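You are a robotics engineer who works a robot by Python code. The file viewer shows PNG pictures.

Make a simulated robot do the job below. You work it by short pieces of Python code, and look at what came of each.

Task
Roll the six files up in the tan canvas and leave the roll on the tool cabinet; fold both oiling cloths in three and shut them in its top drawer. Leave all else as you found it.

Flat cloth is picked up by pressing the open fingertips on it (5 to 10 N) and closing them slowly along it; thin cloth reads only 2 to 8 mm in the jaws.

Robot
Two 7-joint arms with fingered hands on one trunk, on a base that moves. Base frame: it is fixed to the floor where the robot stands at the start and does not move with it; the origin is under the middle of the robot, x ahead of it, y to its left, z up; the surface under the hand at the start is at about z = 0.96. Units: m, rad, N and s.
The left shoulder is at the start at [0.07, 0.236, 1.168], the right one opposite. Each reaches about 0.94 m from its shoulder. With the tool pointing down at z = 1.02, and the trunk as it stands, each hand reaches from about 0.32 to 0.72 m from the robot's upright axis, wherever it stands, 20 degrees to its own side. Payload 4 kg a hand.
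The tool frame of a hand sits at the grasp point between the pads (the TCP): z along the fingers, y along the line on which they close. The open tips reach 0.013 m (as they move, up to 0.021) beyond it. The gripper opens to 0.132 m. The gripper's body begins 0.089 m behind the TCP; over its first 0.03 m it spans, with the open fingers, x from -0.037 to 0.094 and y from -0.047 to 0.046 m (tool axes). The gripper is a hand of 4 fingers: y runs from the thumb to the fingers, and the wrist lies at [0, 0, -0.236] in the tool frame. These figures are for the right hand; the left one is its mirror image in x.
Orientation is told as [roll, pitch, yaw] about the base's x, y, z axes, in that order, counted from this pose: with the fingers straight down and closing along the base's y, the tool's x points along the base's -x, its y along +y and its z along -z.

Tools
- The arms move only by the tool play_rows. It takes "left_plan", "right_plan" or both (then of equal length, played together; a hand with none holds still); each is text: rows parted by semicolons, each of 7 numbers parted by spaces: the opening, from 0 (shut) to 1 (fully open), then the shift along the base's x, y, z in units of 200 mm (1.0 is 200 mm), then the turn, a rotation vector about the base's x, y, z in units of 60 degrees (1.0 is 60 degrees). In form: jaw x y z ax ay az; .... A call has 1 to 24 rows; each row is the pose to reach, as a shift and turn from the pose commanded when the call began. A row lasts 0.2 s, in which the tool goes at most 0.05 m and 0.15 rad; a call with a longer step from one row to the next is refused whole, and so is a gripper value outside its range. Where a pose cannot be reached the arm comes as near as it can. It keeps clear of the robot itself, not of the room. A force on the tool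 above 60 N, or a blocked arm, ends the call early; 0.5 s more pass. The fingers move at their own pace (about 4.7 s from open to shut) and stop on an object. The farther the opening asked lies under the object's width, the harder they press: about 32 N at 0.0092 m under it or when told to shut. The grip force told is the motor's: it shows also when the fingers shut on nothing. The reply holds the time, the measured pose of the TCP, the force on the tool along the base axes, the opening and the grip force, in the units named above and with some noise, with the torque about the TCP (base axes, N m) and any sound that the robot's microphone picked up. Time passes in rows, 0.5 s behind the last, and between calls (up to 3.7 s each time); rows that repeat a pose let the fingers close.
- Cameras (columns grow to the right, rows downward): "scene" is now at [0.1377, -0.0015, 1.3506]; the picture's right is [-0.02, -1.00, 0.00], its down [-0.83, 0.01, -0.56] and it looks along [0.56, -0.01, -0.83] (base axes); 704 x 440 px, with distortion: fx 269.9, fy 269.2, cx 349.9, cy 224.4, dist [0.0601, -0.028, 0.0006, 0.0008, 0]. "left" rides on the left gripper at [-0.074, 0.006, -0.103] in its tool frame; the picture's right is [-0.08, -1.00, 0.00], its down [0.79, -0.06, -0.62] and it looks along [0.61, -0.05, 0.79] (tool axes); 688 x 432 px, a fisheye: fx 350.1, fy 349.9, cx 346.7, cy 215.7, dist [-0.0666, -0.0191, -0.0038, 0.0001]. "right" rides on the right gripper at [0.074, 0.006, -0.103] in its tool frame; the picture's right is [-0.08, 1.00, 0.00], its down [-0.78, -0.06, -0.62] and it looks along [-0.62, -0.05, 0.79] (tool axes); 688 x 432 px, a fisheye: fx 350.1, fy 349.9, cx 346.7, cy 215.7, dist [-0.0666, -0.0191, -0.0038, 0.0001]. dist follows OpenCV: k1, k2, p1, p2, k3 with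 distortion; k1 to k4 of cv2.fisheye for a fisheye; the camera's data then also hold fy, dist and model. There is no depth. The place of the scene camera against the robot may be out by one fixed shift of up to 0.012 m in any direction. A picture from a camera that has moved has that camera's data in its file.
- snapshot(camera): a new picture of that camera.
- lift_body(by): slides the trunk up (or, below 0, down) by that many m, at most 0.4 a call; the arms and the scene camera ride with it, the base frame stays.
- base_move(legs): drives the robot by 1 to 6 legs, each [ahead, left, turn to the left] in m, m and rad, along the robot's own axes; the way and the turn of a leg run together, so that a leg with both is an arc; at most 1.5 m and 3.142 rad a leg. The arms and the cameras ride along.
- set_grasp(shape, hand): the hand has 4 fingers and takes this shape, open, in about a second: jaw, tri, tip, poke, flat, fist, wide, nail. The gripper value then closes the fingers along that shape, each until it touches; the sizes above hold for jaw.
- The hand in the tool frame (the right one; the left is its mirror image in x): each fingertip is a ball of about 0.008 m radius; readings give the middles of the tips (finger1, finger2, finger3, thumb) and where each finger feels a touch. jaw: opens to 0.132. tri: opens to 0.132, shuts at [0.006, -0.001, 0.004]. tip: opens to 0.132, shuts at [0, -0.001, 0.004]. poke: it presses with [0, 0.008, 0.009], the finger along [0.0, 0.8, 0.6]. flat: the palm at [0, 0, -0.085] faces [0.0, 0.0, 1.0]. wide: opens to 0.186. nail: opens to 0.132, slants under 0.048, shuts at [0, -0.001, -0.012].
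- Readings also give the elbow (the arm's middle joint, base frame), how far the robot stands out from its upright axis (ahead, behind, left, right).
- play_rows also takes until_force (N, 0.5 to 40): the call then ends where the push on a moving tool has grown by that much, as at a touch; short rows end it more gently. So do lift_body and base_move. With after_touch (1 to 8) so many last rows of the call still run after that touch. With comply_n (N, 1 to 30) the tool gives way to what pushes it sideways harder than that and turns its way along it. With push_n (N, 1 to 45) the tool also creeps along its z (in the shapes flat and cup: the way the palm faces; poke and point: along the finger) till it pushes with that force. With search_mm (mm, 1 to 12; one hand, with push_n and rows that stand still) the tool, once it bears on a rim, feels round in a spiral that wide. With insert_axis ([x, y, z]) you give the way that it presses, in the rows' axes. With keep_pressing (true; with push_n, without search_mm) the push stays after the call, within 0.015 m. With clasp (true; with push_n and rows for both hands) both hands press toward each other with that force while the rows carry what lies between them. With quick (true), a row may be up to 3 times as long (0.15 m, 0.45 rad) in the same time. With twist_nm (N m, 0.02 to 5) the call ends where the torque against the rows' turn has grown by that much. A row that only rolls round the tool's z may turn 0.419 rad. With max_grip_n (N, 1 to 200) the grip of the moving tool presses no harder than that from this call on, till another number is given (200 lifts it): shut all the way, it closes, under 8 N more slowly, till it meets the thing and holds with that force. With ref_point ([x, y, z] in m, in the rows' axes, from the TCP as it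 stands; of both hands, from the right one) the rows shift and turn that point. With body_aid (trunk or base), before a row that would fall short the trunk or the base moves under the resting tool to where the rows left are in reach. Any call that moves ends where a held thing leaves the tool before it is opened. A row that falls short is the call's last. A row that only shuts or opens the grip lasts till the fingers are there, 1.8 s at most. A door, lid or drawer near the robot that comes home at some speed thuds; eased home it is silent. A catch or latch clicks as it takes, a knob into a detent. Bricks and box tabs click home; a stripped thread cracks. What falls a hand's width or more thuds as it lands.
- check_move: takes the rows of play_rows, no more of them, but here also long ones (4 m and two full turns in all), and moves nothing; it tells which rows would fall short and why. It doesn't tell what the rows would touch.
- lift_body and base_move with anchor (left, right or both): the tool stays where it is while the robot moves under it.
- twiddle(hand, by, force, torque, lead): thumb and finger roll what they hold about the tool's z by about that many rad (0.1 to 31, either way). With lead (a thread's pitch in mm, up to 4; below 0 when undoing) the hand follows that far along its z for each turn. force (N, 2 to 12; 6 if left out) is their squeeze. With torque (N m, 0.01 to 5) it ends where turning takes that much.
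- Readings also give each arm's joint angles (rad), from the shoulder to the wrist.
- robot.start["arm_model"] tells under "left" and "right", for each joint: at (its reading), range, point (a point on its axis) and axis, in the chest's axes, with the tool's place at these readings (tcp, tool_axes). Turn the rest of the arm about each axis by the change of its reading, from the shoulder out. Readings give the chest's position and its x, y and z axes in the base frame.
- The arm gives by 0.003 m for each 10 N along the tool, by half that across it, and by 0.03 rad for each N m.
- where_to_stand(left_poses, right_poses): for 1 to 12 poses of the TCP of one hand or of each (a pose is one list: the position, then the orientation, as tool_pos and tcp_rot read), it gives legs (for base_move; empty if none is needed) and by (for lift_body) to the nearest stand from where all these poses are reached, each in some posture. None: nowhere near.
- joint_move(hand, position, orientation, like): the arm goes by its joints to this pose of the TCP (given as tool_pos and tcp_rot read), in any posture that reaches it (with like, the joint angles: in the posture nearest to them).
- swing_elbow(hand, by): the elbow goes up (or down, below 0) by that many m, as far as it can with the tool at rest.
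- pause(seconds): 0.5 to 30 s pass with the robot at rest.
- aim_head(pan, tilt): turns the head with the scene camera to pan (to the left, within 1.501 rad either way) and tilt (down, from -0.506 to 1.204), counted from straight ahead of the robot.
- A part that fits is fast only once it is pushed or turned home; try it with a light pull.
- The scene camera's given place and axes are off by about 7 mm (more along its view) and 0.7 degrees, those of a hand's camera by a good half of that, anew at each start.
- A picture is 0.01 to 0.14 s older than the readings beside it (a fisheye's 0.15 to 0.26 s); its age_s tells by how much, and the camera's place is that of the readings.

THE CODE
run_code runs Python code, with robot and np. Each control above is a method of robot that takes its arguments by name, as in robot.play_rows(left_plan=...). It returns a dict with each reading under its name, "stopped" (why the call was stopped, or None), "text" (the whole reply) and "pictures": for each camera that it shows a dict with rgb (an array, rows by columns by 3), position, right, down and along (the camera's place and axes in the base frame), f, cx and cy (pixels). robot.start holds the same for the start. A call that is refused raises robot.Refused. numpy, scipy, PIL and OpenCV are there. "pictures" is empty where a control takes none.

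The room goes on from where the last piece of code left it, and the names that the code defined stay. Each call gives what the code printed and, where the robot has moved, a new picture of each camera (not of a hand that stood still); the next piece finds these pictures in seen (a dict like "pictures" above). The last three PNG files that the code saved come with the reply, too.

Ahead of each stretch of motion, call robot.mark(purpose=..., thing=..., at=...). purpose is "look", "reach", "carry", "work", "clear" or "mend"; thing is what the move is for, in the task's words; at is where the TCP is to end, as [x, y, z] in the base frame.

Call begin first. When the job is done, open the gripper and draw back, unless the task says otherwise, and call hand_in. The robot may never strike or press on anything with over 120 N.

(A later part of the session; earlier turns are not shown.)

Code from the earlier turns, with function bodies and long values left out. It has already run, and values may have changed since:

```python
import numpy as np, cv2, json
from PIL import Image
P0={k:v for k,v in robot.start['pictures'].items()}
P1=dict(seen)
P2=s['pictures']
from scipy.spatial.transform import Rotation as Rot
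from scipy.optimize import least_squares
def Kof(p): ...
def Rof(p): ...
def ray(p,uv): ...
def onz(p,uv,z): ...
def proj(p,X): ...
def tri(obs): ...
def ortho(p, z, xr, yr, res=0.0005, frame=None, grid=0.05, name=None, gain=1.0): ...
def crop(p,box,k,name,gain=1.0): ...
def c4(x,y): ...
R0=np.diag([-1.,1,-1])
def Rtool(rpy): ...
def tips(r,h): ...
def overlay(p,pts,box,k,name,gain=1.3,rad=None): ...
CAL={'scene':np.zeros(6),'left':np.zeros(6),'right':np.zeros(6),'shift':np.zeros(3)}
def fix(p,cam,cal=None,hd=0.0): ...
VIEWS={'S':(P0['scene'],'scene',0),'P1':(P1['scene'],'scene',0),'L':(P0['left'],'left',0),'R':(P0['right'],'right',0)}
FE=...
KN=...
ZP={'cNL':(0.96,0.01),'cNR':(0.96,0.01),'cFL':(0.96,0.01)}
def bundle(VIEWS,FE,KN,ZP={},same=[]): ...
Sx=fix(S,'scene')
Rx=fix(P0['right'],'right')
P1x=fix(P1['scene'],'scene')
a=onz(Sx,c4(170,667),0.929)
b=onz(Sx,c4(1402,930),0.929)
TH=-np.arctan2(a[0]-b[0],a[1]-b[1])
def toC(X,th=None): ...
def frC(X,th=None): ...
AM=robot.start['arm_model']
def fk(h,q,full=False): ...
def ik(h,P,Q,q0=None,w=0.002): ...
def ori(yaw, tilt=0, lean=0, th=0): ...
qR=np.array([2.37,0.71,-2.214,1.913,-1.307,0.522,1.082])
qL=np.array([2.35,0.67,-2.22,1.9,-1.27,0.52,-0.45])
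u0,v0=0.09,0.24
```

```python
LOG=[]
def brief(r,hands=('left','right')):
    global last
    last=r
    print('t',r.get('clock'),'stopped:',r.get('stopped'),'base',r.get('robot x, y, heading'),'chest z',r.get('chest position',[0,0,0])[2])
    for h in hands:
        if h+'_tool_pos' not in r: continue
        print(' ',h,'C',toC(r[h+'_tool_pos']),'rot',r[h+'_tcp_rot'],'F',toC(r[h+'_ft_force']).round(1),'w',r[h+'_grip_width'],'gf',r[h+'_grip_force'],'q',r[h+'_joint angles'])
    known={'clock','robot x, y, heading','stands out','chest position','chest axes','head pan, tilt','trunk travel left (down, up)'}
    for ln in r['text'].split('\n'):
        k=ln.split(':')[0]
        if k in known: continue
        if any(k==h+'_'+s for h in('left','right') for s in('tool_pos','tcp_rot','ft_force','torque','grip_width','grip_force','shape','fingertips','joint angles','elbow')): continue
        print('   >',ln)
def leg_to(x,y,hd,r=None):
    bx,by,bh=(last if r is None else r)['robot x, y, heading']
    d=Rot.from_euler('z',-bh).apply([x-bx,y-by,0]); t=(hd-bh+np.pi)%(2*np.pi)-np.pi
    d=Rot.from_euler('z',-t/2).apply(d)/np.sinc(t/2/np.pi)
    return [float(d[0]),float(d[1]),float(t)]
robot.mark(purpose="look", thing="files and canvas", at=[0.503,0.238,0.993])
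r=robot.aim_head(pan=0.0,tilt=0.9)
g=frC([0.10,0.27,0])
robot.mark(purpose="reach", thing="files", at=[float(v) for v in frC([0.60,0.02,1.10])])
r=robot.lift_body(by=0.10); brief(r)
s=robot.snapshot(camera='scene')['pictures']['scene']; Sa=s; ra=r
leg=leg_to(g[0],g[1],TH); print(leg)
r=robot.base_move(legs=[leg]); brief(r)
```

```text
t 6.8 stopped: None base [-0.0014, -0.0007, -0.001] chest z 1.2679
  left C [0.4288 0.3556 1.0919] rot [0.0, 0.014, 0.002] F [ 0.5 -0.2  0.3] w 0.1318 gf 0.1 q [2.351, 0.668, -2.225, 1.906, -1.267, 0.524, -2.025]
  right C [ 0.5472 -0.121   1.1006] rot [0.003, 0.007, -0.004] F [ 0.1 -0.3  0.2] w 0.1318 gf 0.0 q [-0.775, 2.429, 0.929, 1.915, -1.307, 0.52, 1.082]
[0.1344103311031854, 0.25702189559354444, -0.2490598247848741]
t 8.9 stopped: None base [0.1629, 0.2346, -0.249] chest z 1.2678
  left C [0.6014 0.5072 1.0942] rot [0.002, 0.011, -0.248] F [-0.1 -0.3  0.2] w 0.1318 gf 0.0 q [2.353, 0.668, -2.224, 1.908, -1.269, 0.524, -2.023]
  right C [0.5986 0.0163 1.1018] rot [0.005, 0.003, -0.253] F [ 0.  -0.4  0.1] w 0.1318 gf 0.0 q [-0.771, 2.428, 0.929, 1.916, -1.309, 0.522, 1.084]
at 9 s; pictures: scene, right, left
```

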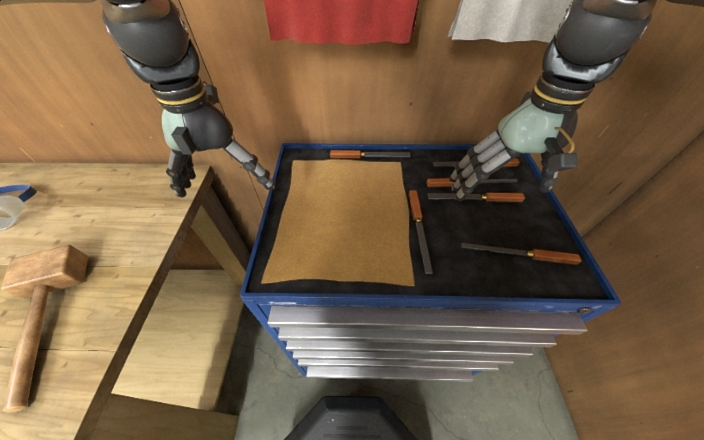

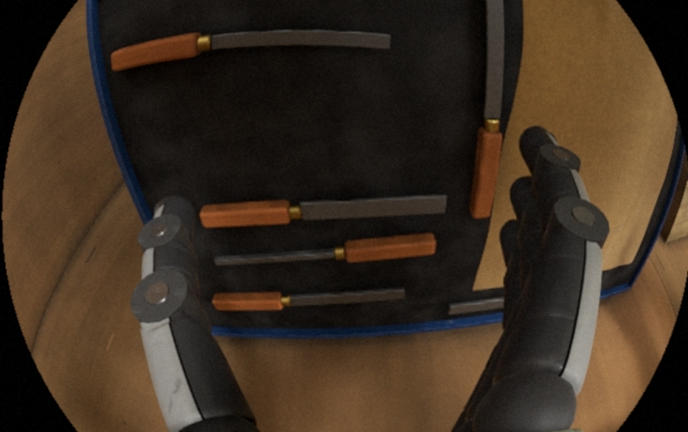

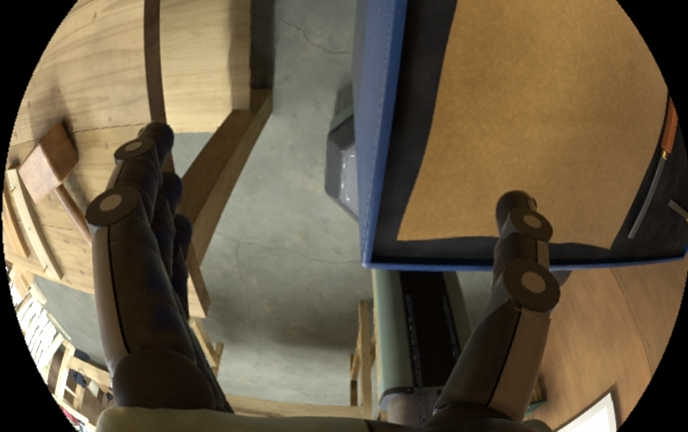

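```python
P3=dict(seen); r3=last
robot.mark(purpose="look", thing="oiling cloths", at=list(last['right_tool_pos']))
r=robot.aim_head(pan=-0.1,tilt=0.15); brief(r,())
P4=robot.snapshot(camera='scene')['pictures']
Image.fromarray(P4['scene']['rgb']).resize((1408,880),Image.LANCZOS).save('a.png')
```

```text
t 10.4 stopped: None base [0.1633, 0.235, -0.249] chest z 1.2679
at 10 s; pictures: scene, a.png
```

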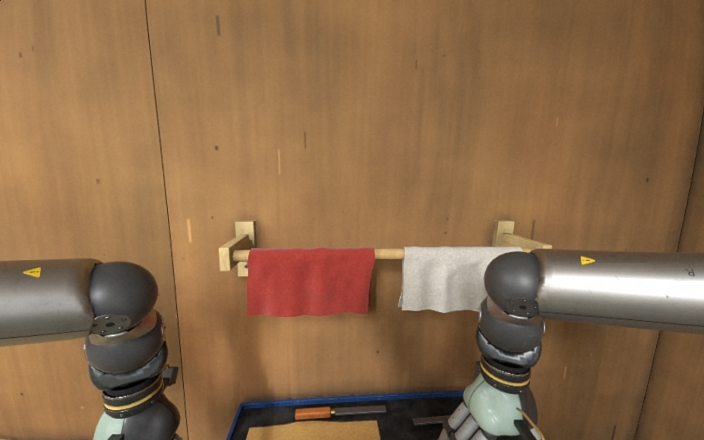

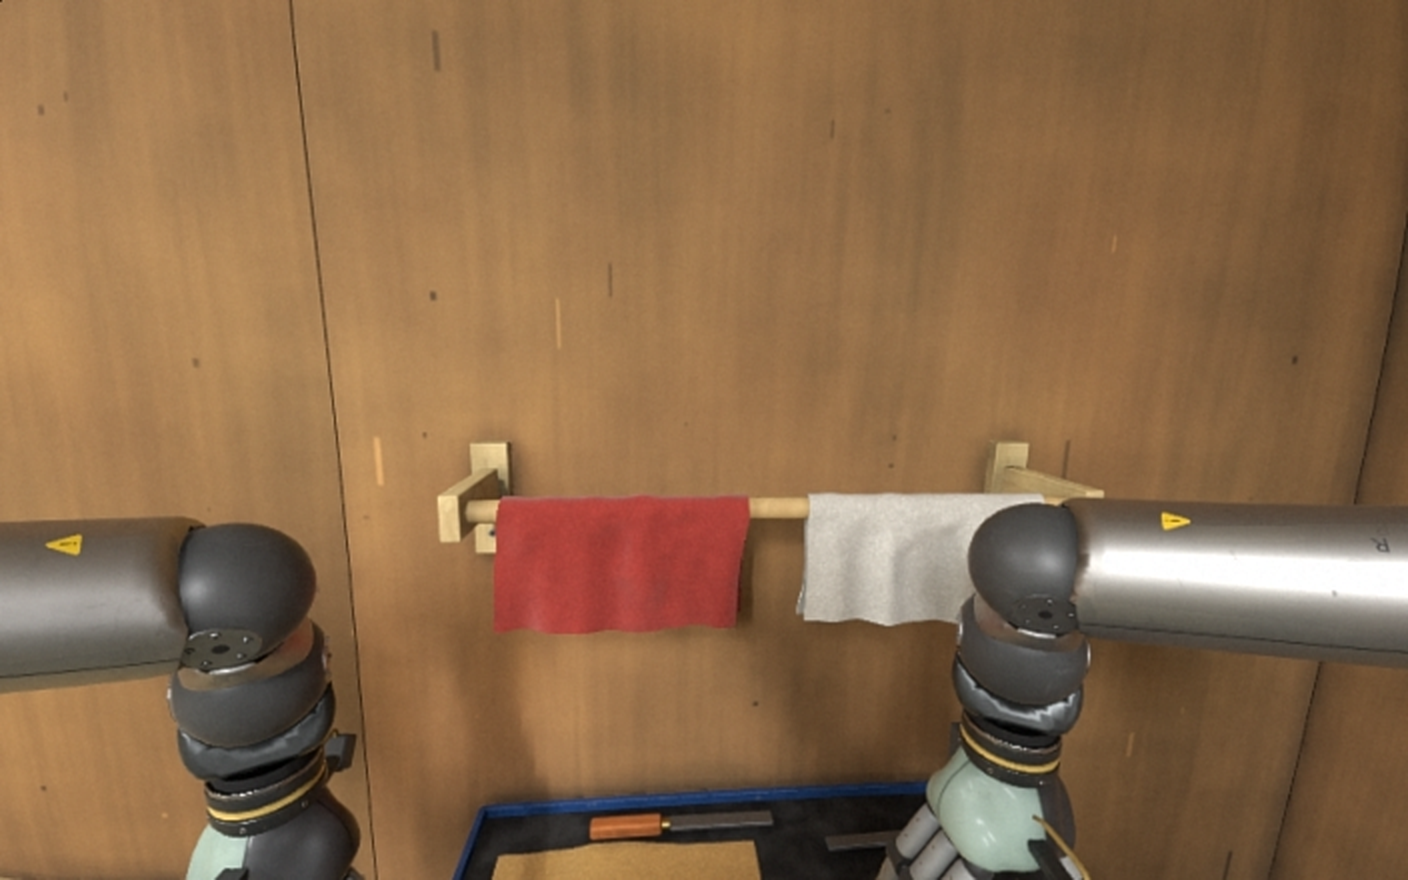

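```python
crop(dict(Sa),(200,0,640,250),3,'a.png',1.2)
crop(P3['scene'],(240,0,640,310),4,'b.png',1.2)
crop(P4['scene'],(200,200,570,440),4,'c.png',1.2)
```

```text
at 10 s; pictures: a.png, b.png, c.png
```

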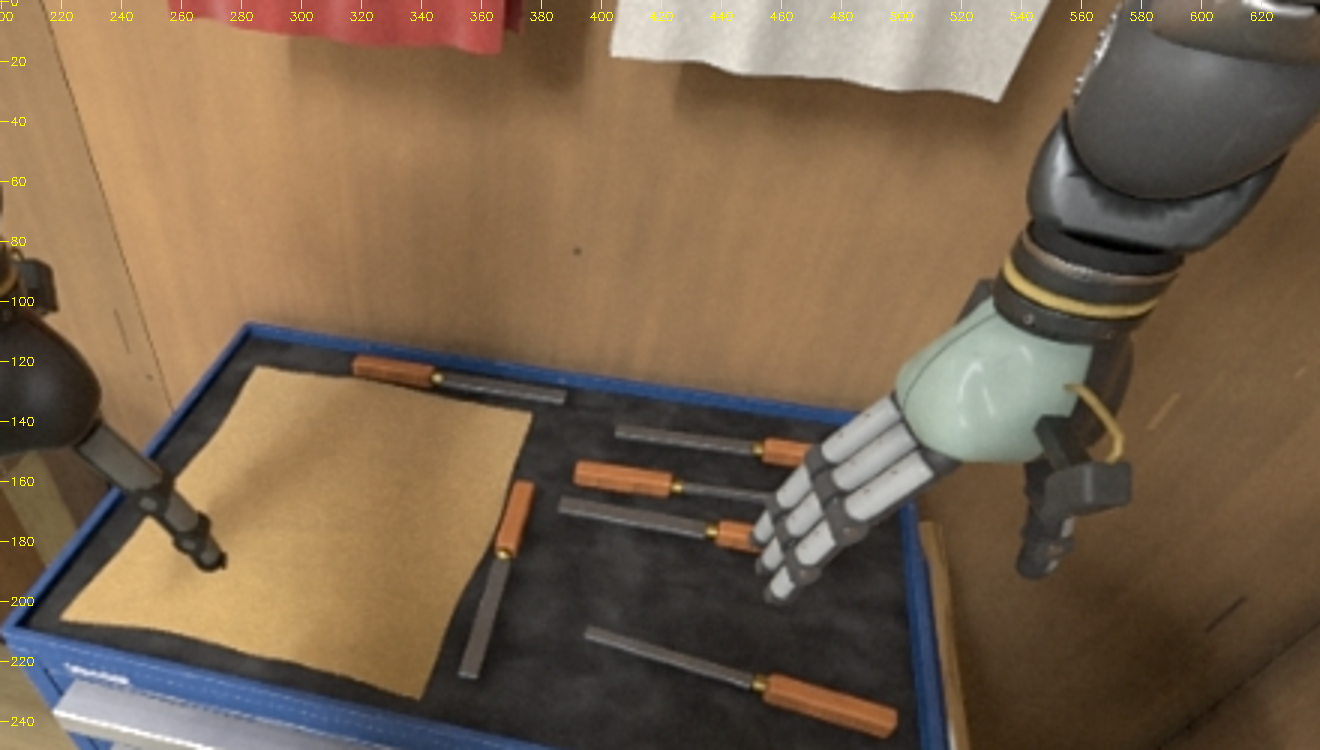

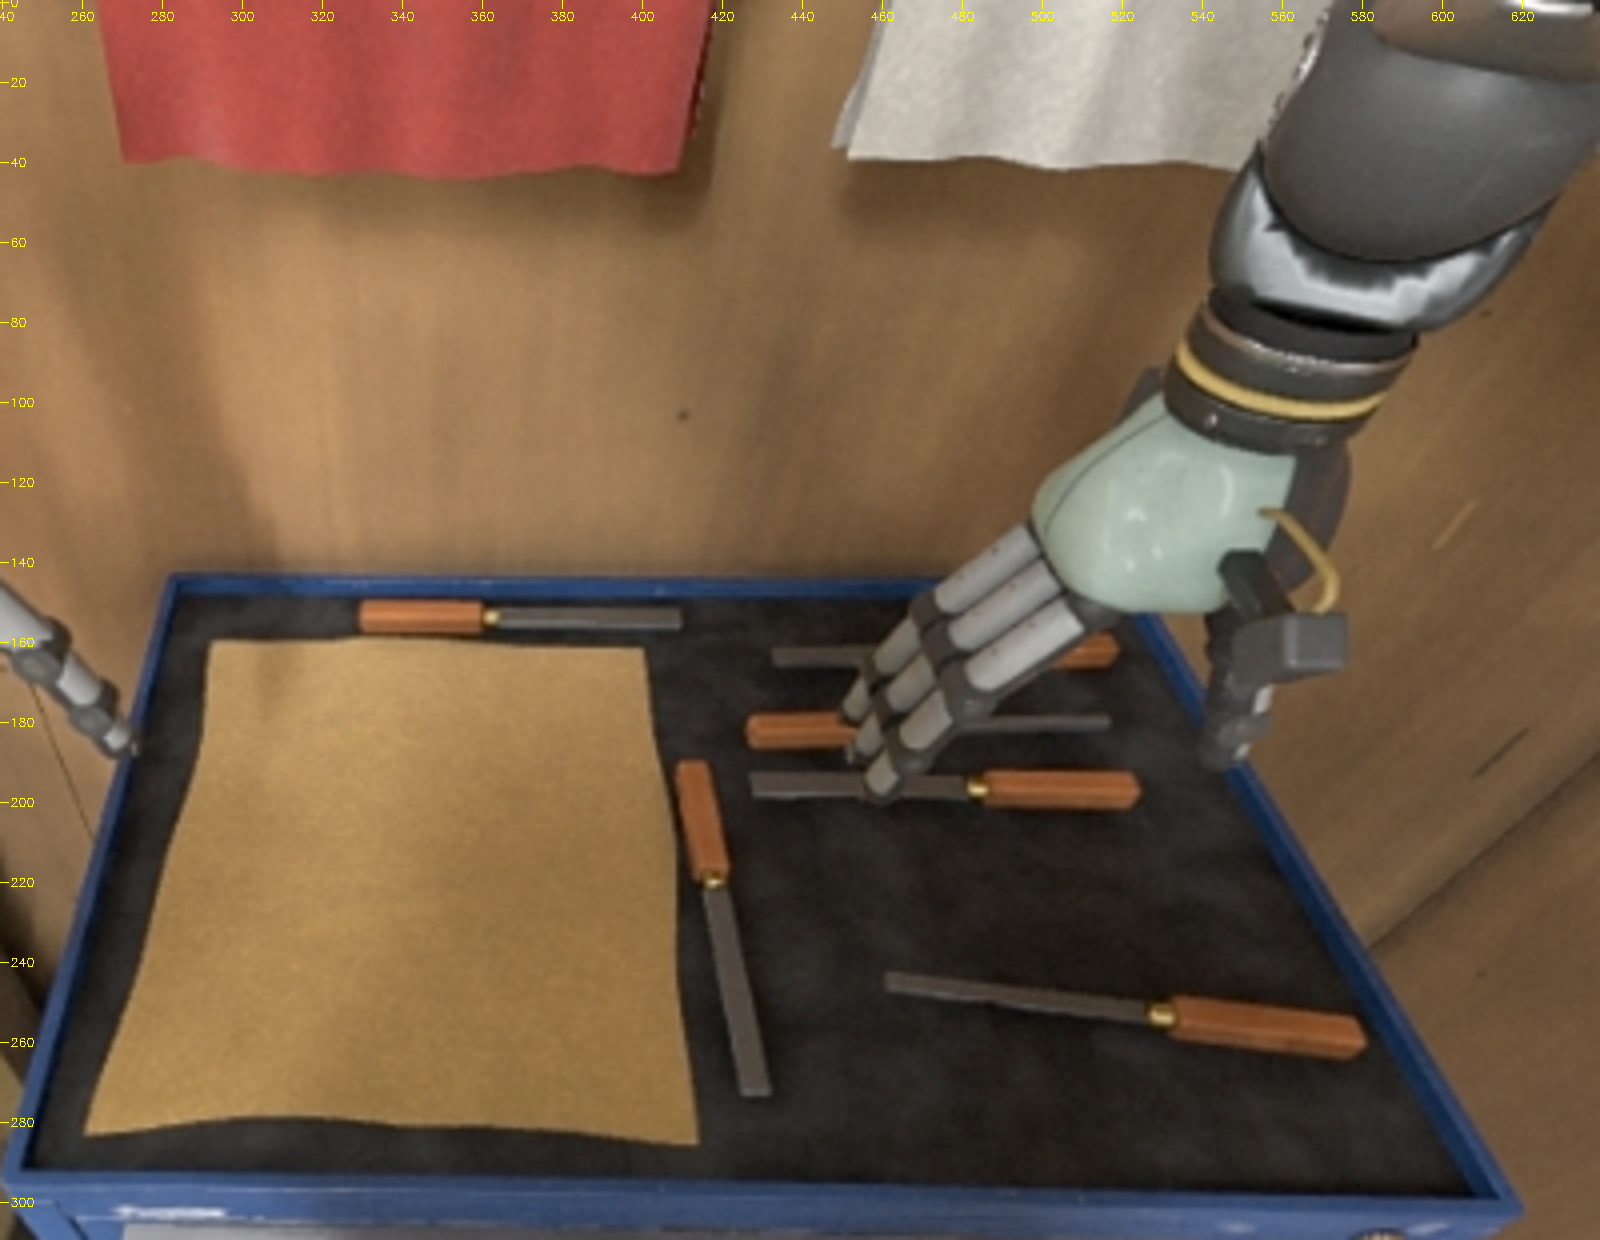

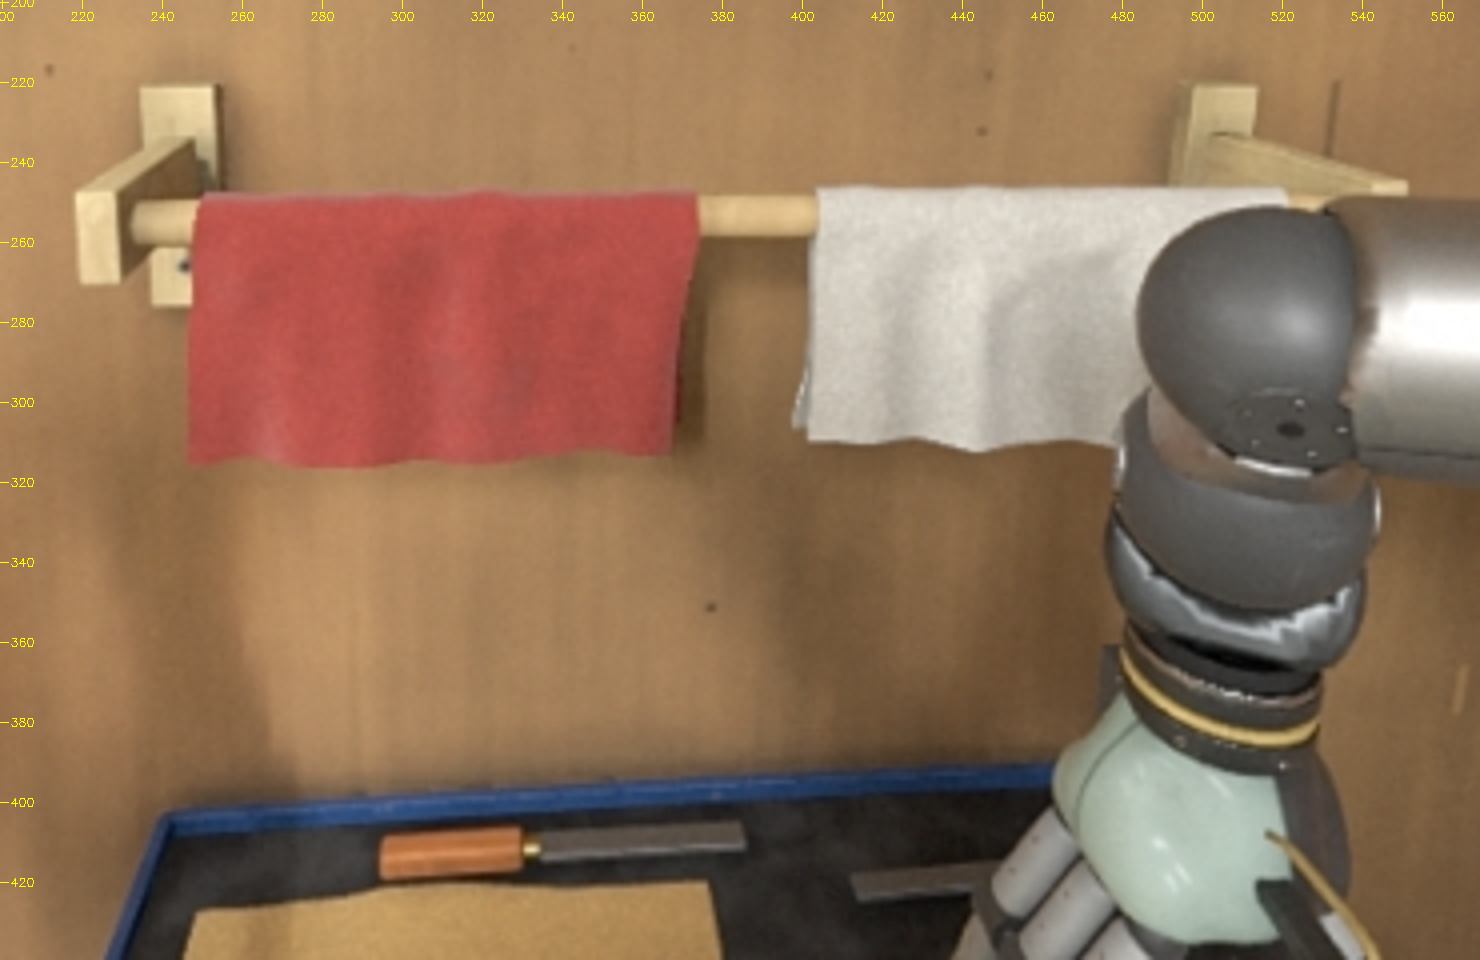

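```python
VIEWS.update({'Sa':(Sa,'scene',0),'S3':(P3['scene'],'scene',TH),'S4':(P4['scene'],'scene',TH),'R3':(P3['right'],'right',TH),'L3':(P3['left'],'left',TH)})
A=lambda x,y:(200+x/3-.5,y/3-.5); B=lambda x,y:(240+x/4-.5,y/4-.5); C=lambda x,y:(200+x/4-.5,200+y/4-.5)
FE['cNL'].update(Sa=A(62,620),S3=B(85,1135),L3=(397.5,240))
FE['cNR'].update(Sa=A(420,698),S3=B(698,1145),L3=(611,248))
FE['cFL'].update(Sa=A(256,366),S3=B(209,642),S4=C(197,912))
FE['cFR']=dict(S=(376.3,76.4),Sa=A(532,412),S3=B(643,648),S4=C(709,880),R3=(473,291))
FE['kFL'].update(Sa=A(247,323),S3=B(170,574),S4=C(165,814))
FE['f1'].update(Sa=A(760,684),S3=B(1161,1015),R3=(204,43))
FE['f2'].update(Sa=A(712,531),S3=B(978,789),R3=(295,212.5))
FE['f3'].update(Sa=A(678,486),R3=(340,253.5))
FE['f4'].update(Sa=A(758,449),R3=(286,301))
FE['f5'].update(Sa=A(505,554),S3=B(714,880),R3=(492,126),L3=(665,154))
FE['f6']=dict(S=(339.4,63.8),Sa=A(437,378),S3=B(491,617),S4=C(532,849))
FE['t5'].update(Sa=A(468,676),S3=B(756,1092),L3=(632,236))
FE['dot']=dict(Sa=A(577,251),S3=B(683,415),S4=C(711,607))
FE['redBR']=dict(Sa=A(501,52),S3=B(678,170),S4=C(670,454))
FE['whBL']=dict(Sa=A(611,56),S3=B(848,158),S4=C(808,440))
ZP['cFR']=(0.96,0.01)
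cal,X=bundle(VIEWS,FE,KN,ZP,[['cNL','cNR','cFL','cFR'],['f1','f2','f3','f4','f5','f6']])
print(cal)
for k,v in X.items(): print(k,toC(v))
CAL.update(cal)
def fx(p,cam,r=None): return fix(p,cam,None,(last if r is None else r)['robot x, y, heading'][2])
def onu(p,uv,u):
    d=toC(ray(p,uv)); o=toC(p['position']); return (o+d*((u-o[0])/d[:,0])[:,None]).squeeze()
S4x=fx(P4['scene'],'scene')
uw=toC(X['dot'])[0]; print('wall',uw)
for n,uv in dict(plateLtop=C(180,87),plateRtop=C(1225,86),armLroot=C(183,140),armRroot=C(1222,135),plateLbot=C(172,305)).items(): print(n,onu(S4x,uv,uw-0.018))
for u in (0.78,0.80,0.82): print(u,[onu(S4x,uv,u) for uv in (C(95,193),C(1390,185),C(750,215))])
```

```text
rms 0.5166644737115548 max 1.803034215584124
{'scene': array([ 0.0127,  0.0104,  0.0148, -0.0014, -0.0014,  0.0091]), 'left': array([-0.0062, -0.0016,  0.001 ,  0.0016,  0.0007, -0.0026]), 'right': array([ 0.0031, -0.0063,  0.0041, -0.0016, -0.0042, -0.0019]), 'shift': array([-0.0054,  0.0055, -0.0073])}
cNL [0.4676 0.449  0.9611]
cNR [0.4683 0.1558 0.9612]
cFL [0.8368 0.4435 0.9605]
kFL [0.9017 0.4815 0.9668]
t5 [0.4941 0.1258 0.9671]
f1 [ 0.5407 -0.0795  0.9702]
f2 [ 0.6947 -0.0339  0.9706]
f3 [ 0.7461 -0.0005  0.9703]
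f4 [ 0.8169 -0.0663  0.9703]
f5 [0.6237 0.1288 0.9699]
h1 [0.4054 0.4296 0.9294]
cFR [0.834  0.1481 0.9613]
f6 [0.8533 0.252  0.9704]
dot [0.9135 0.1338 1.0813]
redBR [0.7779 0.184  1.2612]
whBL [0.7828 0.1123 1.2634]
wall 0.9134837056636178
plateLtop [0.8955 0.4505 1.4299]
plateRtop [ 0.8955 -0.1673  1.4305]
armLroot [0.8955 0.4504 1.3993]
armRroot [ 0.8955 -0.1688  1.4001]
plateLbot [0.8955 0.461  1.3013]
0.78 [array([0.78  , 0.4564, 1.3983]), array([ 0.78  , -0.1783,  1.3978]), array([0.78  , 0.1476, 1.384 ])]
0.8 [array([0.8   , 0.4639, 1.3932]), array([ 0.8   , -0.1957,  1.3927]), array([0.8   , 0.143 , 1.3783])]
0.82 [array([0.82  , 0.4713, 1.3881]), array([ 0.82  , -0.2132,  1.3876]), array([0.82  , 0.1383, 1.3727])]
at 10 s; pictures: none, as the robot has not moved
```

```python
def chest(r=None):
    r=last if r is None else r
    return np.array(r['chest position']),np.array(r['chest axes']).T
def ikC(h,pC,Q,q0,r=None,w=0.002,dz=0):
    c,Ax=chest(r); c=c+[0,0,dz]
    q,e,er=ik(h,Ax.T@(frC(pC)-c),Ax.T@Q,q0,w)
    pts=toC(fk(h,q,True)[2]@Ax.T+c)
    return q,e,er,pts
def clear(pts):
    # distance of wrist balls to hanging cloth (u .775-.815, z>=1.26)
    out=[]
    for p,rad in ((pts[4],0.05),(pts[5],0.052),((pts[3]+3*pts[4])/4,0.048)):
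        du=max(0.775-p[0],0,p[0]-0.815); dz=max(1.26-p[2],0); out.append(np.hypot(du,dz)-rad)
    return min(out)
def O(yaw,tilt=0,lean=0): return ori(yaw,tilt,lean,TH)
qD={'right':np.array([1.0,0.1,-0.6,1.2,-0.3,-1.6,-1.2]),'left':np.array([1.0,0.1,-0.6,1.2,-0.3,-1.6,-1.2])}
qU={'right':qR,'left':qL}
for nm,qq,dz in (('up',qU,0),('down',qD,0),('down',qD,0.1)):
  print(nm,dz)
  for h,u,v,yaw,tilt in [('right',0.538,-0.11,90,0),('right',0.695,-0.07,90,0),('right',0.746,0.035,90,0),('right',0.817,-0.1,90,0),('right',0.817,-0.1,90,12),('left',0.853,0.29,90,10),('left',0.853,0.29,90,20),('right',0.66,0.13,0,0),('right',0.81,0.2,90,0),('left',0.81,0.39,90,0),('right',0.49,0.2,90,0),('left',0.49,0.39,90,0),('right',0.60,0.36,90,0)]:
    q,e,er,pts=ikC(h,[u,v,0.98],O(yaw,tilt),qq[h],dz=dz)
    print(' ',h,u,v,yaw,tilt,q.round(2),round(e,4),round(er,3),'elbow',pts[3].round(2),'j5',pts[4].round(2),'clr %.3f'%clear(pts))
```

```text
up 0
  right 0.538 -0.11 90 0 [ 2.33  1.11 -2.45  2.06 -1.27  0.19 -0.74] 0.0 0.0 elbow [ 0.31 -0.27  1.37] j5 [ 0.53 -0.1   1.29] clr 0.189
  right 0.695 -0.07 90 0 [ 2.08  0.65 -2.41  1.48 -1.1   0.44 -0.81] 0.0 0.0 elbow [ 0.43 -0.16  1.39] j5 [ 0.67 -0.05  1.29] clr 0.039
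  right 0.746 0.035 90 0 [ 1.98  0.37 -2.35  1.27 -1.08  0.54 -0.69] 0.0 0.0 elbow [ 0.48 -0.07  1.38] j5 [0.71 0.06 1.28] clr 0.000
  right 0.817 -0.1 90 0 [ 1.73  0.24 -2.55  0.45 -1.21  0.9  -1.26] 0.0018 0.015 elbow [ 0.51 -0.03  1.3 ] j5 [ 0.79 -0.04  1.26] clr -0.050
  right 0.817 -0.1 90 12 [ 1.96  0.52 -2.47  1.09 -0.89  0.49 -0.9 ] 0.0 0.0 elbow [ 0.47 -0.12  1.36] j5 [ 0.73 -0.07  1.27] clr -0.006
  left 0.853 0.29 90 10 [ 1.72 -0.3  -2.55  0.42 -0.98  0.83 -0.57] 0.0025 0.019 elbow [0.5  0.39 1.29] j5 [0.75 0.26 1.26] clr -0.023
  left 0.853 0.29 90 20 [ 1.85 -0.13 -2.35  0.87 -0.89  0.4  -0.4 ] 0.0001 0.0 elbow [0.51 0.44 1.34] j5 [0.72 0.28 1.26] clr 0.004
  right 0.66 0.13 0 0 [ 1.91  0.43 -2.02  1.62 -1.26  0.29  1.17] 0.0 0.0 elbow [ 0.48 -0.08  1.36] j5 [0.64 0.14 1.29] clr 0.071
  right 0.81 0.2 90 0 [ 1.77 -0.2  -2.55  0.54 -1.09  0.95 -0.68] 0.0007 0.005 elbow [0.51 0.12 1.31] j5 [0.76 0.24 1.26] clr -0.033
  left 0.81 0.39 90 0 [ 1.84 -0.08 -2.55  0.73 -0.99  0.9  -0.63] 0.0001 0.001 elbow [0.51 0.46 1.34] j5 [0.76 0.35 1.27] clr -0.035
  right 0.49 0.2 90 0 [ 2.06  0.36 -2.02  2.21 -1.09  0.21  0.23] 0.0 0.0 elbow [ 0.47 -0.06  1.41] j5 [0.47 0.2  1.29] clr 0.236
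  left 0.49 0.39 90 0 [ 2.1   0.48 -2.1   2.27 -1.08  0.2   0.14] 0.0 0.0 elbow [0.45 0.64 1.42] j5 [0.47 0.39 1.29] clr 0.236
  right 0.6 0.36 90 0 [ 1.95 -0.11 -2.    1.45 -1.14  0.42  0.01] 0.0 0.0 elbow [0.49 0.1  1.38] j5 [0.57 0.36 1.29] clr 0.128
down 0
  right 0.538 -0.11 90 0 [ 0.13 -0.23  0.56  2.33 -0.75 -1.99 -2.98] 0.0488 0.444 elbow [0.24 0.1  0.93] j5 [ 0.41 -0.06  1.1 ] clr 0.273
  right 0.695 -0.07 90 0 [ 0.53 -0.02  0.33  1.73 -0.47 -1.99 -2.98] 0.0401 0.281 elbow [0.37 0.03 0.98] j5 [ 0.6  -0.06  1.13] clr 0.093
  right 0.746 0.035 90 0 [ 0.68 -0.04  0.08  1.48 -0.21 -1.99 -2.98] 0.033 0.178 elbow [0.41 0.05 1.02] j5 [0.66 0.03 1.15] clr 0.034
  right 0.817 -0.1 90 0 [ 1.35  0.3   0.19  0.26 -1.21 -1.7  -2.27] 0.0 0.0 elbow [ 0.5  -0.07  1.22] j5 [ 0.77 -0.16  1.21] clr -0.008
  right 0.817 -0.1 90 12 [ 0.97  0.09  0.53  1.05 -1.01 -1.93 -2.61] 0.0 0.0 elbow [ 0.47 -0.01  1.1 ] j5 [ 0.71 -0.14  1.17] clr -0.003
  left 0.853 0.29 90 10 [ 1.21 -0.23 -0.11  0.54 -0.74 -1.6  -2.15] 0.0 0.0 elbow [0.5  0.43 1.18] j5 [0.77 0.36 1.2 ] clr -0.005
  left 0.853 0.29 90 20 [ 1.06 -0.18 -0.2   0.85 -0.94 -1.58 -1.93] 0.0 0.0 elbow [0.48 0.44 1.13] j5 [0.75 0.36 1.19] clr 0.006
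  right 0.66 0.13 0 0 [ 0.36 -0.07 -0.18  1.93  0.   -1.99 -1.38] 0.0389 0.311 elbow [0.32 0.06 0.96] j5 [0.55 0.11 1.12] clr 0.139
  right 0.81 0.2 90 0 [ 1.1  -0.25  0.16  0.75 -0.75 -1.95 -2.28] 0.0 0.0 elbow [0.49 0.12 1.14] j5 [0.76 0.14 1.19] clr -0.008
  left 0.81 0.39 90 0 [ 1.02 -0.2   0.13  0.91 -0.54 -1.99 -2.54] 0.0002 0.0 elbow [0.48 0.44 1.12] j5 [0.75 0.43 1.18] clr -0.008
  right 0.49 0.2 90 0 [-0.08  0.05 -0.47  2.47  0.   -1.99 -2.67] 0.043 0.388 elbow [0.17 0.03 0.92] j5 [0.36 0.13 1.1 ] clr 0.327
  left 0.49 0.39 90 0 [-0.13  0.04 -0.35  2.49 -0.01 -1.99 -2.79] 0.0486 0.372 elbow [0.16 0.51 0.92] j5 [0.36 0.44 1.1 ] clr 0.324
  right 0.6 0.36 90 0 [ 0.43 -0.3  -0.58  1.72 -0.   -1.99 -2.49] 0.0363 0.252 elbow [0.33 0.16 0.98] j5 [0.52 0.3  1.13] clr 0.169
down 0.1
  right 0.538 -0.11 90 0 [ 0.17 -0.25  0.67  2.11 -0.86 -1.99 -2.98] 0.0271 0.237 elbow [0.25 0.1  1.04] j5 [ 0.44 -0.08  1.14] clr 0.228
  right 0.695 -0.07 90 0 [ 0.53 -0.01  0.39  1.51 -0.53 -1.99 -2.98] 0.0122 0.069 elbow [0.37 0.03 1.08] j5 [ 0.62 -0.08  1.17] clr 0.051
  right 0.746 0.035 90 0 [ 0.67 -0.08  0.22  1.29 -0.52 -1.99 -2.78] 0.0001 0.0 elbow [0.41 0.06 1.12] j5 [0.68 0.01 1.18] clr 0.000
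  right 0.817 -0.1 90 0 [ 1.15  0.29  0.08  0.37 -0.93 -1.52 -2.5 ] 0.0 0.0 elbow [ 0.49 -0.06  1.26] j5 [ 0.75 -0.15  1.22] clr -0.008
  right 0.817 -0.1 90 12 [ 1.05  0.43 -0.26  0.66 -1.4  -1.09 -1.91] 0.0 0.0 elbow [ 0.46 -0.1   1.24] j5 [ 0.74 -0.17  1.24] clr -0.009
  left 0.853 0.29 90 10 [ 1.15 -0.21 -0.28  0.4  -0.54 -1.35 -2.28] 0.0001 0.001 elbow [0.49 0.43 1.26] j5 [0.76 0.35 1.22] clr -0.008
  left 0.853 0.29 90 20 [ 1.01 -0.1  -0.47  0.73 -0.82 -1.28 -1.9 ] 0.0 0.0 elbow [0.48 0.46 1.21] j5 [0.74 0.36 1.21] clr 0.006
  right 0.66 0.13 0 0 [ 0.36 -0.07 -0.18  1.72 -0.   -1.99 -1.38] 0.0137 0.095 elbow [0.32 0.06 1.06] j5 [0.58 0.11 1.16] clr 0.091
  right 0.81 0.2 90 0 [ 1.08 -0.15 -0.04  0.52 -0.82 -1.62 -2.17] 0.0 0.0 elbow [0.49 0.09 1.23] j5 [0.77 0.14 1.21] clr -0.008
  left 0.81 0.39 90 0 [ 1.06 -0.09  0.03  0.56 -0.94 -1.66 -2.13] 0.0 0.0 elbow [0.49 0.48 1.23] j5 [0.77 0.46 1.21] clr -0.008
  right 0.49 0.2 90 0 [-0.07  0.04 -0.47  2.24 -0.   -1.99 -2.66] 0.0196 0.175 elbow [0.17 0.04 1.02] j5 [0.4  0.15 1.15] clr 0.276
  left 0.49 0.39 90 0 [-0.13  0.05 -0.35  2.3  -0.   -1.99 -2.79] 0.0194 0.174 elbow [0.15 0.51 1.02] j5 [0.39 0.43 1.15] clr 0.279
  right 0.6 0.36 90 0 [ 0.42 -0.3  -0.58  1.52 -0.01 -1.99 -2.49] 0.0072 0.041 elbow [0.33 0.15 1.08] j5 [0.54 0.31 1.18] clr 0.134
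at 10 s; pictures: none, as the robot has not moved
```

```python
R3x=fx(P3['right'],'right'); S3x=fx(P3['scene'],'scene')
ortho(R3x,0.970,(0.46,0.90),(-0.20,0.22),res=0.0004,frame=(0,0,TH),name='a.png',gain=1.5,grid=0.02)
ortho(S3x,0.970,(0.42,0.92),(-0.22,0.50),res=0.0005,frame=(0,0,TH),name='b.png',gain=1.3);
```

```text
at 10 s; pictures: a.png, b.png
```

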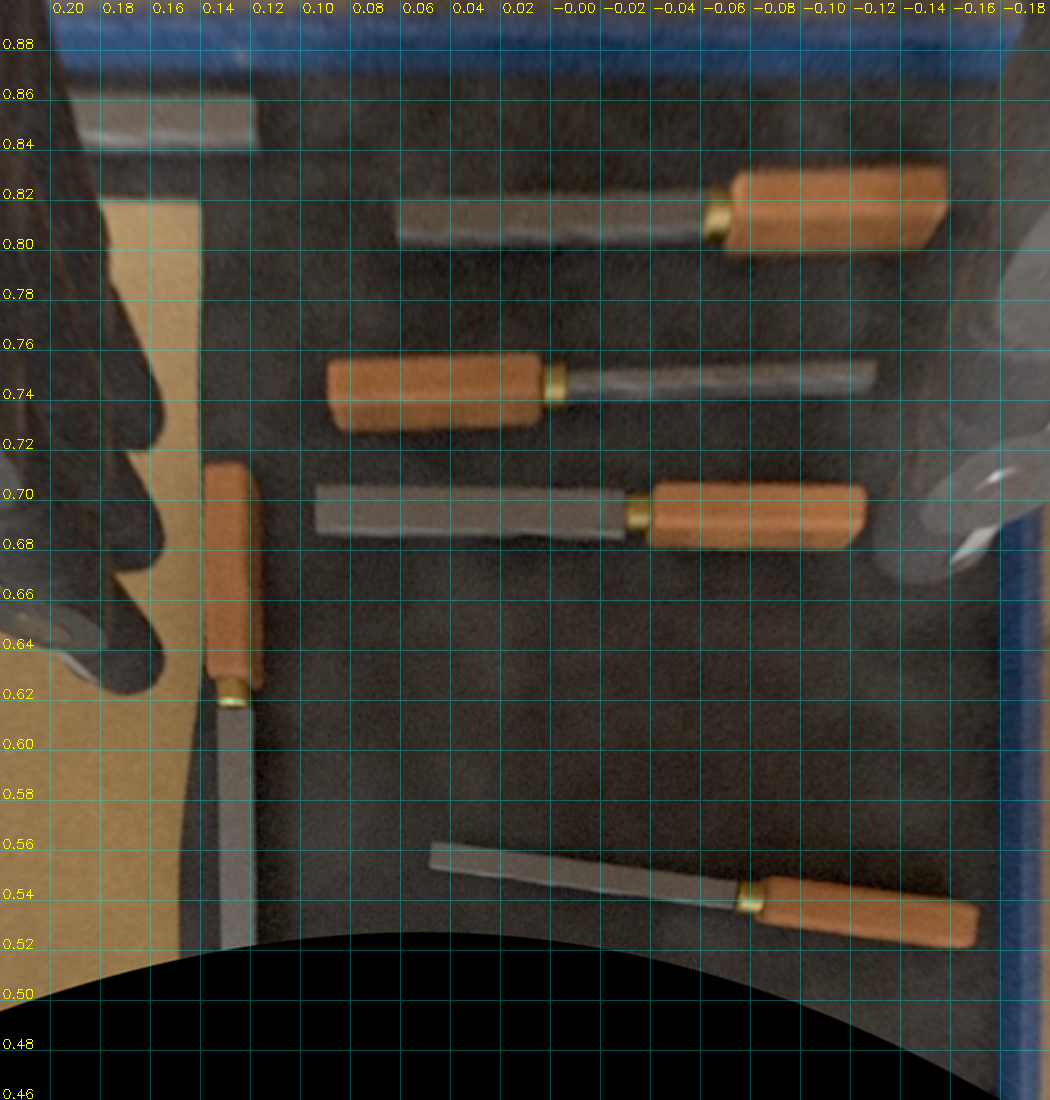

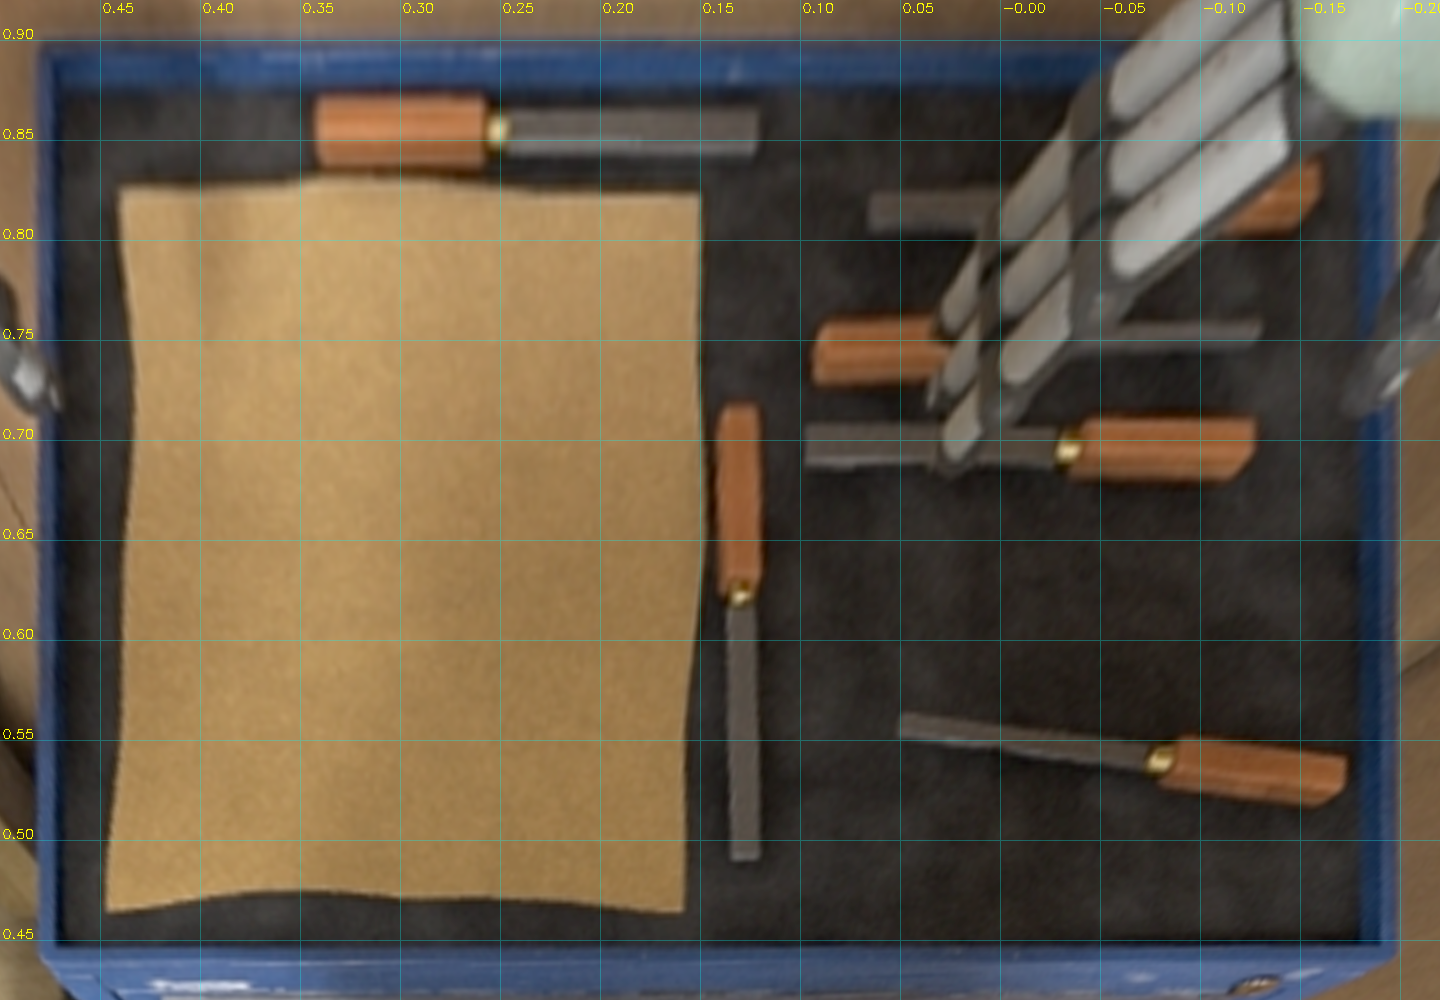

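```python
FILES={1:dict(f=(0.541,-0.080),b=(0.530,-0.169)),2:dict(f=(0.695,-0.034),b=(0.694,-0.125)),3:dict(f=(0.746,-0.001),b=(0.742,0.089)),
4:dict(f=(0.815,-0.066),b=(0.817,-0.156)),5:dict(f=(0.623,0.128),b=(0.712,0.129)),6:dict(f=(0.853,0.252),b=(0.855,0.342))}
def rpy(Q): return [float(a) for a in Rot.from_matrix(Q@R0.T).as_euler('xyz')]
pre=[0.5366,-0.1157,1.08]
q,e,er,pts=ikC('right',pre,O(82.7),np.array([2.2,1.0,-2.3,2.06,-1.27,0.19,-0.74])); print(q,e,er)
q0=np.array(last['right_joint angles']); c,Ax=chest()
for s in np.linspace(0,1,9):
    p,Q,pp=fk('right',q0+(q-q0)*s,True); print(round(s,2),toC(Ax@p+c),'elbow',toC(Ax@pp[3]+c),'j5',toC(Ax@pp[4]+c))
qpre=q
```

```text
[ 2.5768  1.0801 -2.4401  2.0368 -1.4461  0.3984 -0.6563] 1.3179614713551986e-05 1.31258169200384e-05
0.0 [0.5967 0.0192 1.1033] elbow [ 0.3797 -0.1723  1.455 ] j5 [0.563  0.0367 1.4079]
0.12 [ 0.5775 -0.1291  1.15  ] elbow [ 0.2778 -0.2226  1.477 ] j5 [ 0.5219 -0.0843  1.449 ]
0.25 [ 0.5259 -0.2159  1.1465] elbow [ 0.1913 -0.2643  1.4451] j5 [ 0.4628 -0.1887  1.4465]
0.38 [ 0.4925 -0.2299  1.1011] elbow [ 0.1464 -0.294   1.3796] j5 [ 0.4243 -0.2517  1.4009]
0.5 [ 0.4939 -0.1858  1.0528] elbow [ 0.1524 -0.3099  1.3124] j5 [ 0.4285 -0.2632  1.3444]
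0.62 [ 0.5121 -0.118   1.0281] elbow [ 0.1974 -0.3122  1.274 ] j5 [ 0.4643 -0.23    1.3122]
0.75 [ 0.5272 -0.0666  1.0268] elbow [ 0.2544 -0.3028  1.2814] j5 [ 0.5022 -0.173   1.3163]
0.88 [ 0.5357 -0.0626  1.042 ] elbow [ 0.2928 -0.2849  1.3326] j5 [ 0.5209 -0.1198  1.3462]
1.0 [ 0.5366 -0.1157  1.08  ] elbow [ 0.2888 -0.2612  1.4087] j5 [ 0.515  -0.0942  1.3887]
at 10 s; pictures: none, as the robot has not moved
```

```python
def L3(x): return [float(a) for a in x]
robot.mark(purpose="look", thing="files", at=list(last['right_tool_pos']))
r=robot.aim_head(pan=0.0,tilt=0.85)
pre=[0.5366,-0.1157,1.085]
robot.mark(purpose="reach", thing="first file", at=L3(frC([0.5366,-0.1157,0.975])))
r=robot.joint_move(hand='right',position=L3(frC(pre)),orientation=rpy(O(82.7)),like=[2.45,1.0,-2.35,2.04,-1.40,0.35,-0.65]); brief(r)
print(r['right_elbow'])
```

```text
t 20.1 stopped: None base [0.1633, 0.235, -0.249] chest z 1.2689
  left C [0.6031 0.5091 1.0931] rot [0.0, 0.012, -0.248] F [ 0.3 -0.   0.3] w 0.1318 gf 0.0 q [2.356, 0.665, -2.234, 1.906, -1.26, 0.527, -2.023]
  right C [ 0.5372 -0.1154  1.0851] rot [0.005, -0.005, 1.192] F [-0.2  0.   0.1] w 0.1318 gf 0.0 q [2.574, 1.093, -2.409, 2.039, -1.475, 0.408, -0.66]
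[0.212, -0.326, 1.407]
at 20 s; pictures: scene, right
```

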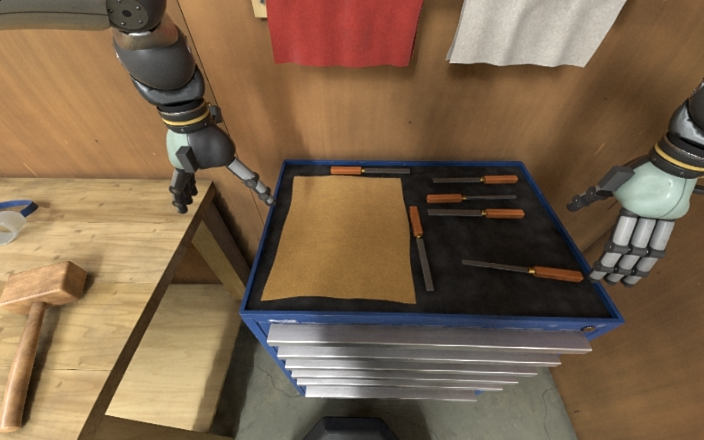

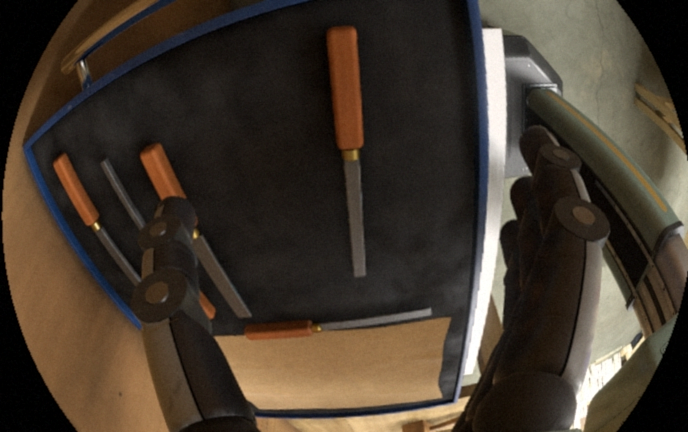

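```python
from scipy.spatial.transform import Slerp
P5=dict(seen); r5=last
R5x=fx(P5['right'],'right')
print(toC(onz(R5x,[(351,155),(342,30),(360,275)],0.969)))
print('tri ferrule',toC(tri([(R5x,(351,155)),(R3x,(204,43)),(fix(P0['right'],'right'),(440.5,175))])[0]),'tip',toC(tri([(R5x,(360,275.5)),(R3x,(390,41.5))])[0]))
WMAX=0.132
JAW={'left':1.0,'right':1.0}
ARC=[]
def pose(h,r=None):
    r=last if r is None else r
    return toC(r[h+'_tool_pos']),Rtool(r[h+'_tcp_rot'])
def mkpath(starts,wps,speed=0.04,rot=0.12,rnd=0.0):
    """starts: {h:(p,Q,w)}; wps: list of dict(h=(p,Q,w), n=rows or s=speed) -> {h:[(p,Q,w)]}"""
    out={h:[] for h in starts}; cur=dict(starts); seg=[]
    for wp in wps:
        nxt={}; n=1
        for h in starts:
            t=wp.get(h,(None,None,None)); nxt[h]=tuple(cur[h][i] if t[i] is None else (np.array(t[i],float) if i<2 else t[i]) for i in range(3))
            d=np.linalg.norm(nxt[h][0]-cur[h][0]); a=Rot.from_matrix(nxt[h][1]@cur[h][1].T).magnitude()
            n=max(n,int(np.ceil(d/wp.get('s',speed)-1e-6)),int(np.ceil(a/rot-1e-6)))
        n=max(n,wp.get('n',1))
        for h in starts:
            rv=Rot.from_matrix(nxt[h][1]@cur[h][1].T).as_rotvec()
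            for i in range(1,n+1):
                s=i/n; w=nxt[h][2] if wp.get('jump') else cur[h][2]+(nxt[h][2]-cur[h][2])*s
                out[h].append((cur[h][0]+(nxt[h][0]-cur[h][0])*s,Rot.from_rotvec(rv*s).as_matrix()@cur[h][1],w))
        cur=nxt
    return out
def rows_of(h,path,start):
    p0,Q0=start[:2]; rows=[]
    for p,Q,w in path:
        d=frC(p-p0)/0.2; a=Rot.from_matrix(Q@Q0.T).as_rotvec()/np.radians(60)
        rows.append('%.4f %.5f %.5f %.5f %.5f %.5f %.5f'%(np.clip(w/WMAX,0,1),*d,*a))
    return '; '.join(rows)
CMD={}
def cur_state(h):
    p,Q=pose(h)
    if h in CMD and np.linalg.norm(CMD[h][0]-p)<0.006 and Rot.from_matrix(CMD[h][1]@Q.T).magnitude()<0.04: p,Q=CMD[h]
    return p,Q,JAW[h]*WMAX
def play(path,starts,check=False,quiet=False,**kw):
    n=len(next(iter(path.values()))); r=None
    k=int(np.ceil(n/24)); cuts=[int(round(n*i/k)) for i in range(k+1)]
    st_=dict(starts)
    if check:
        idx=np.unique(np.linspace(0,n-1,min(n,24)).round().astype(int))
        r=robot.check_move(**{h+'_plan':rows_of(h,[path[h][i] for i in idx],st_[h]) for h in path}); print(n,'rows;',r['text']); return r
    for a,b in zip(cuts[:-1],cuts[1:]):
        r=robot.play_rows(**{h+'_plan':rows_of(h,path[h][a:b],st_[h]) for h in path},**kw)
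        globals()['last']=r; LOG.append(r)
        for h in path:
            JAW[h]=float(np.clip(path[h][b-1][2]/WMAX,0,1)); st_[h]=path[h][b-1]
            ARC.append((h,r[h+'_shape'],r[h+'_grip_width'],np.array(r[h+'_fingertips'])))
            if r['stopped'] or any(x in kw for x in('push_n','comply_n')): CMD.pop(h,None)
            else: CMD[h]=path[h][b-1][:2]
        if r['stopped']: break
    if not quiet: brief(r,tuple(path))
    return r
def go(wps,check=False,speed=0.04,rot=0.12,**kw):
    hs=[h for h in('left','right') if any(h in w for w in wps)]
    starts={h:cur_state(h) for h in hs}
    return play(mkpath(starts,wps,speed,rot),starts,check=check,**kw)
def mark(purpose,thing,pC): robot.mark(purpose=purpose,thing=thing,at=L3(frC(pC)))
def tipsC(h,r=None): return toC(tips(last if r is None else r,h))
mark('reach','first file',[0.5366,-0.1157,0.975])
r=go([dict(right=([0.5366,-0.1157,0.995],O(82.7),0.038),n=16)])
print(r['right_fingertips']); print(tipsC('right'))
```

```text
[[ 0.5419 -0.0762  0.969 ]
 [ 0.5297 -0.1658  0.969 ]
 [ 0.5578  0.0491  0.969 ]]
tri ferrule [ 0.5413 -0.0788  0.9722] tip [0.558  0.0481 0.9706]
t 23.8 stopped: None base [0.1633, 0.235, -0.249] chest z 1.2682
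  right C [ 0.5364 -0.1155  0.9949] rot [-0.002, 0.0, 1.192] F [ 0.  -0.4  0.2] w 0.0366 gf 0.0 q [2.4, 1.129, -2.471, 2.077, -1.306, 0.216, -0.616]
   > right joints allow a turn about the tool's z of: [3.665, -2.269]
[[0.0222, 0.0248, 0.0045], [0.0002, 0.0251, 0.0045], [-0.0238, 0.0254, 0.0042], [-0.0003, -0.0247, 0.0018]]
[[ 0.5089 -0.1343  0.9904]
 [ 0.5114 -0.1124  0.9903]
 [ 0.5142 -0.0886  0.9906]
 [ 0.5609 -0.1183  0.9931]]
at 24 s; pictures: scene, right
```

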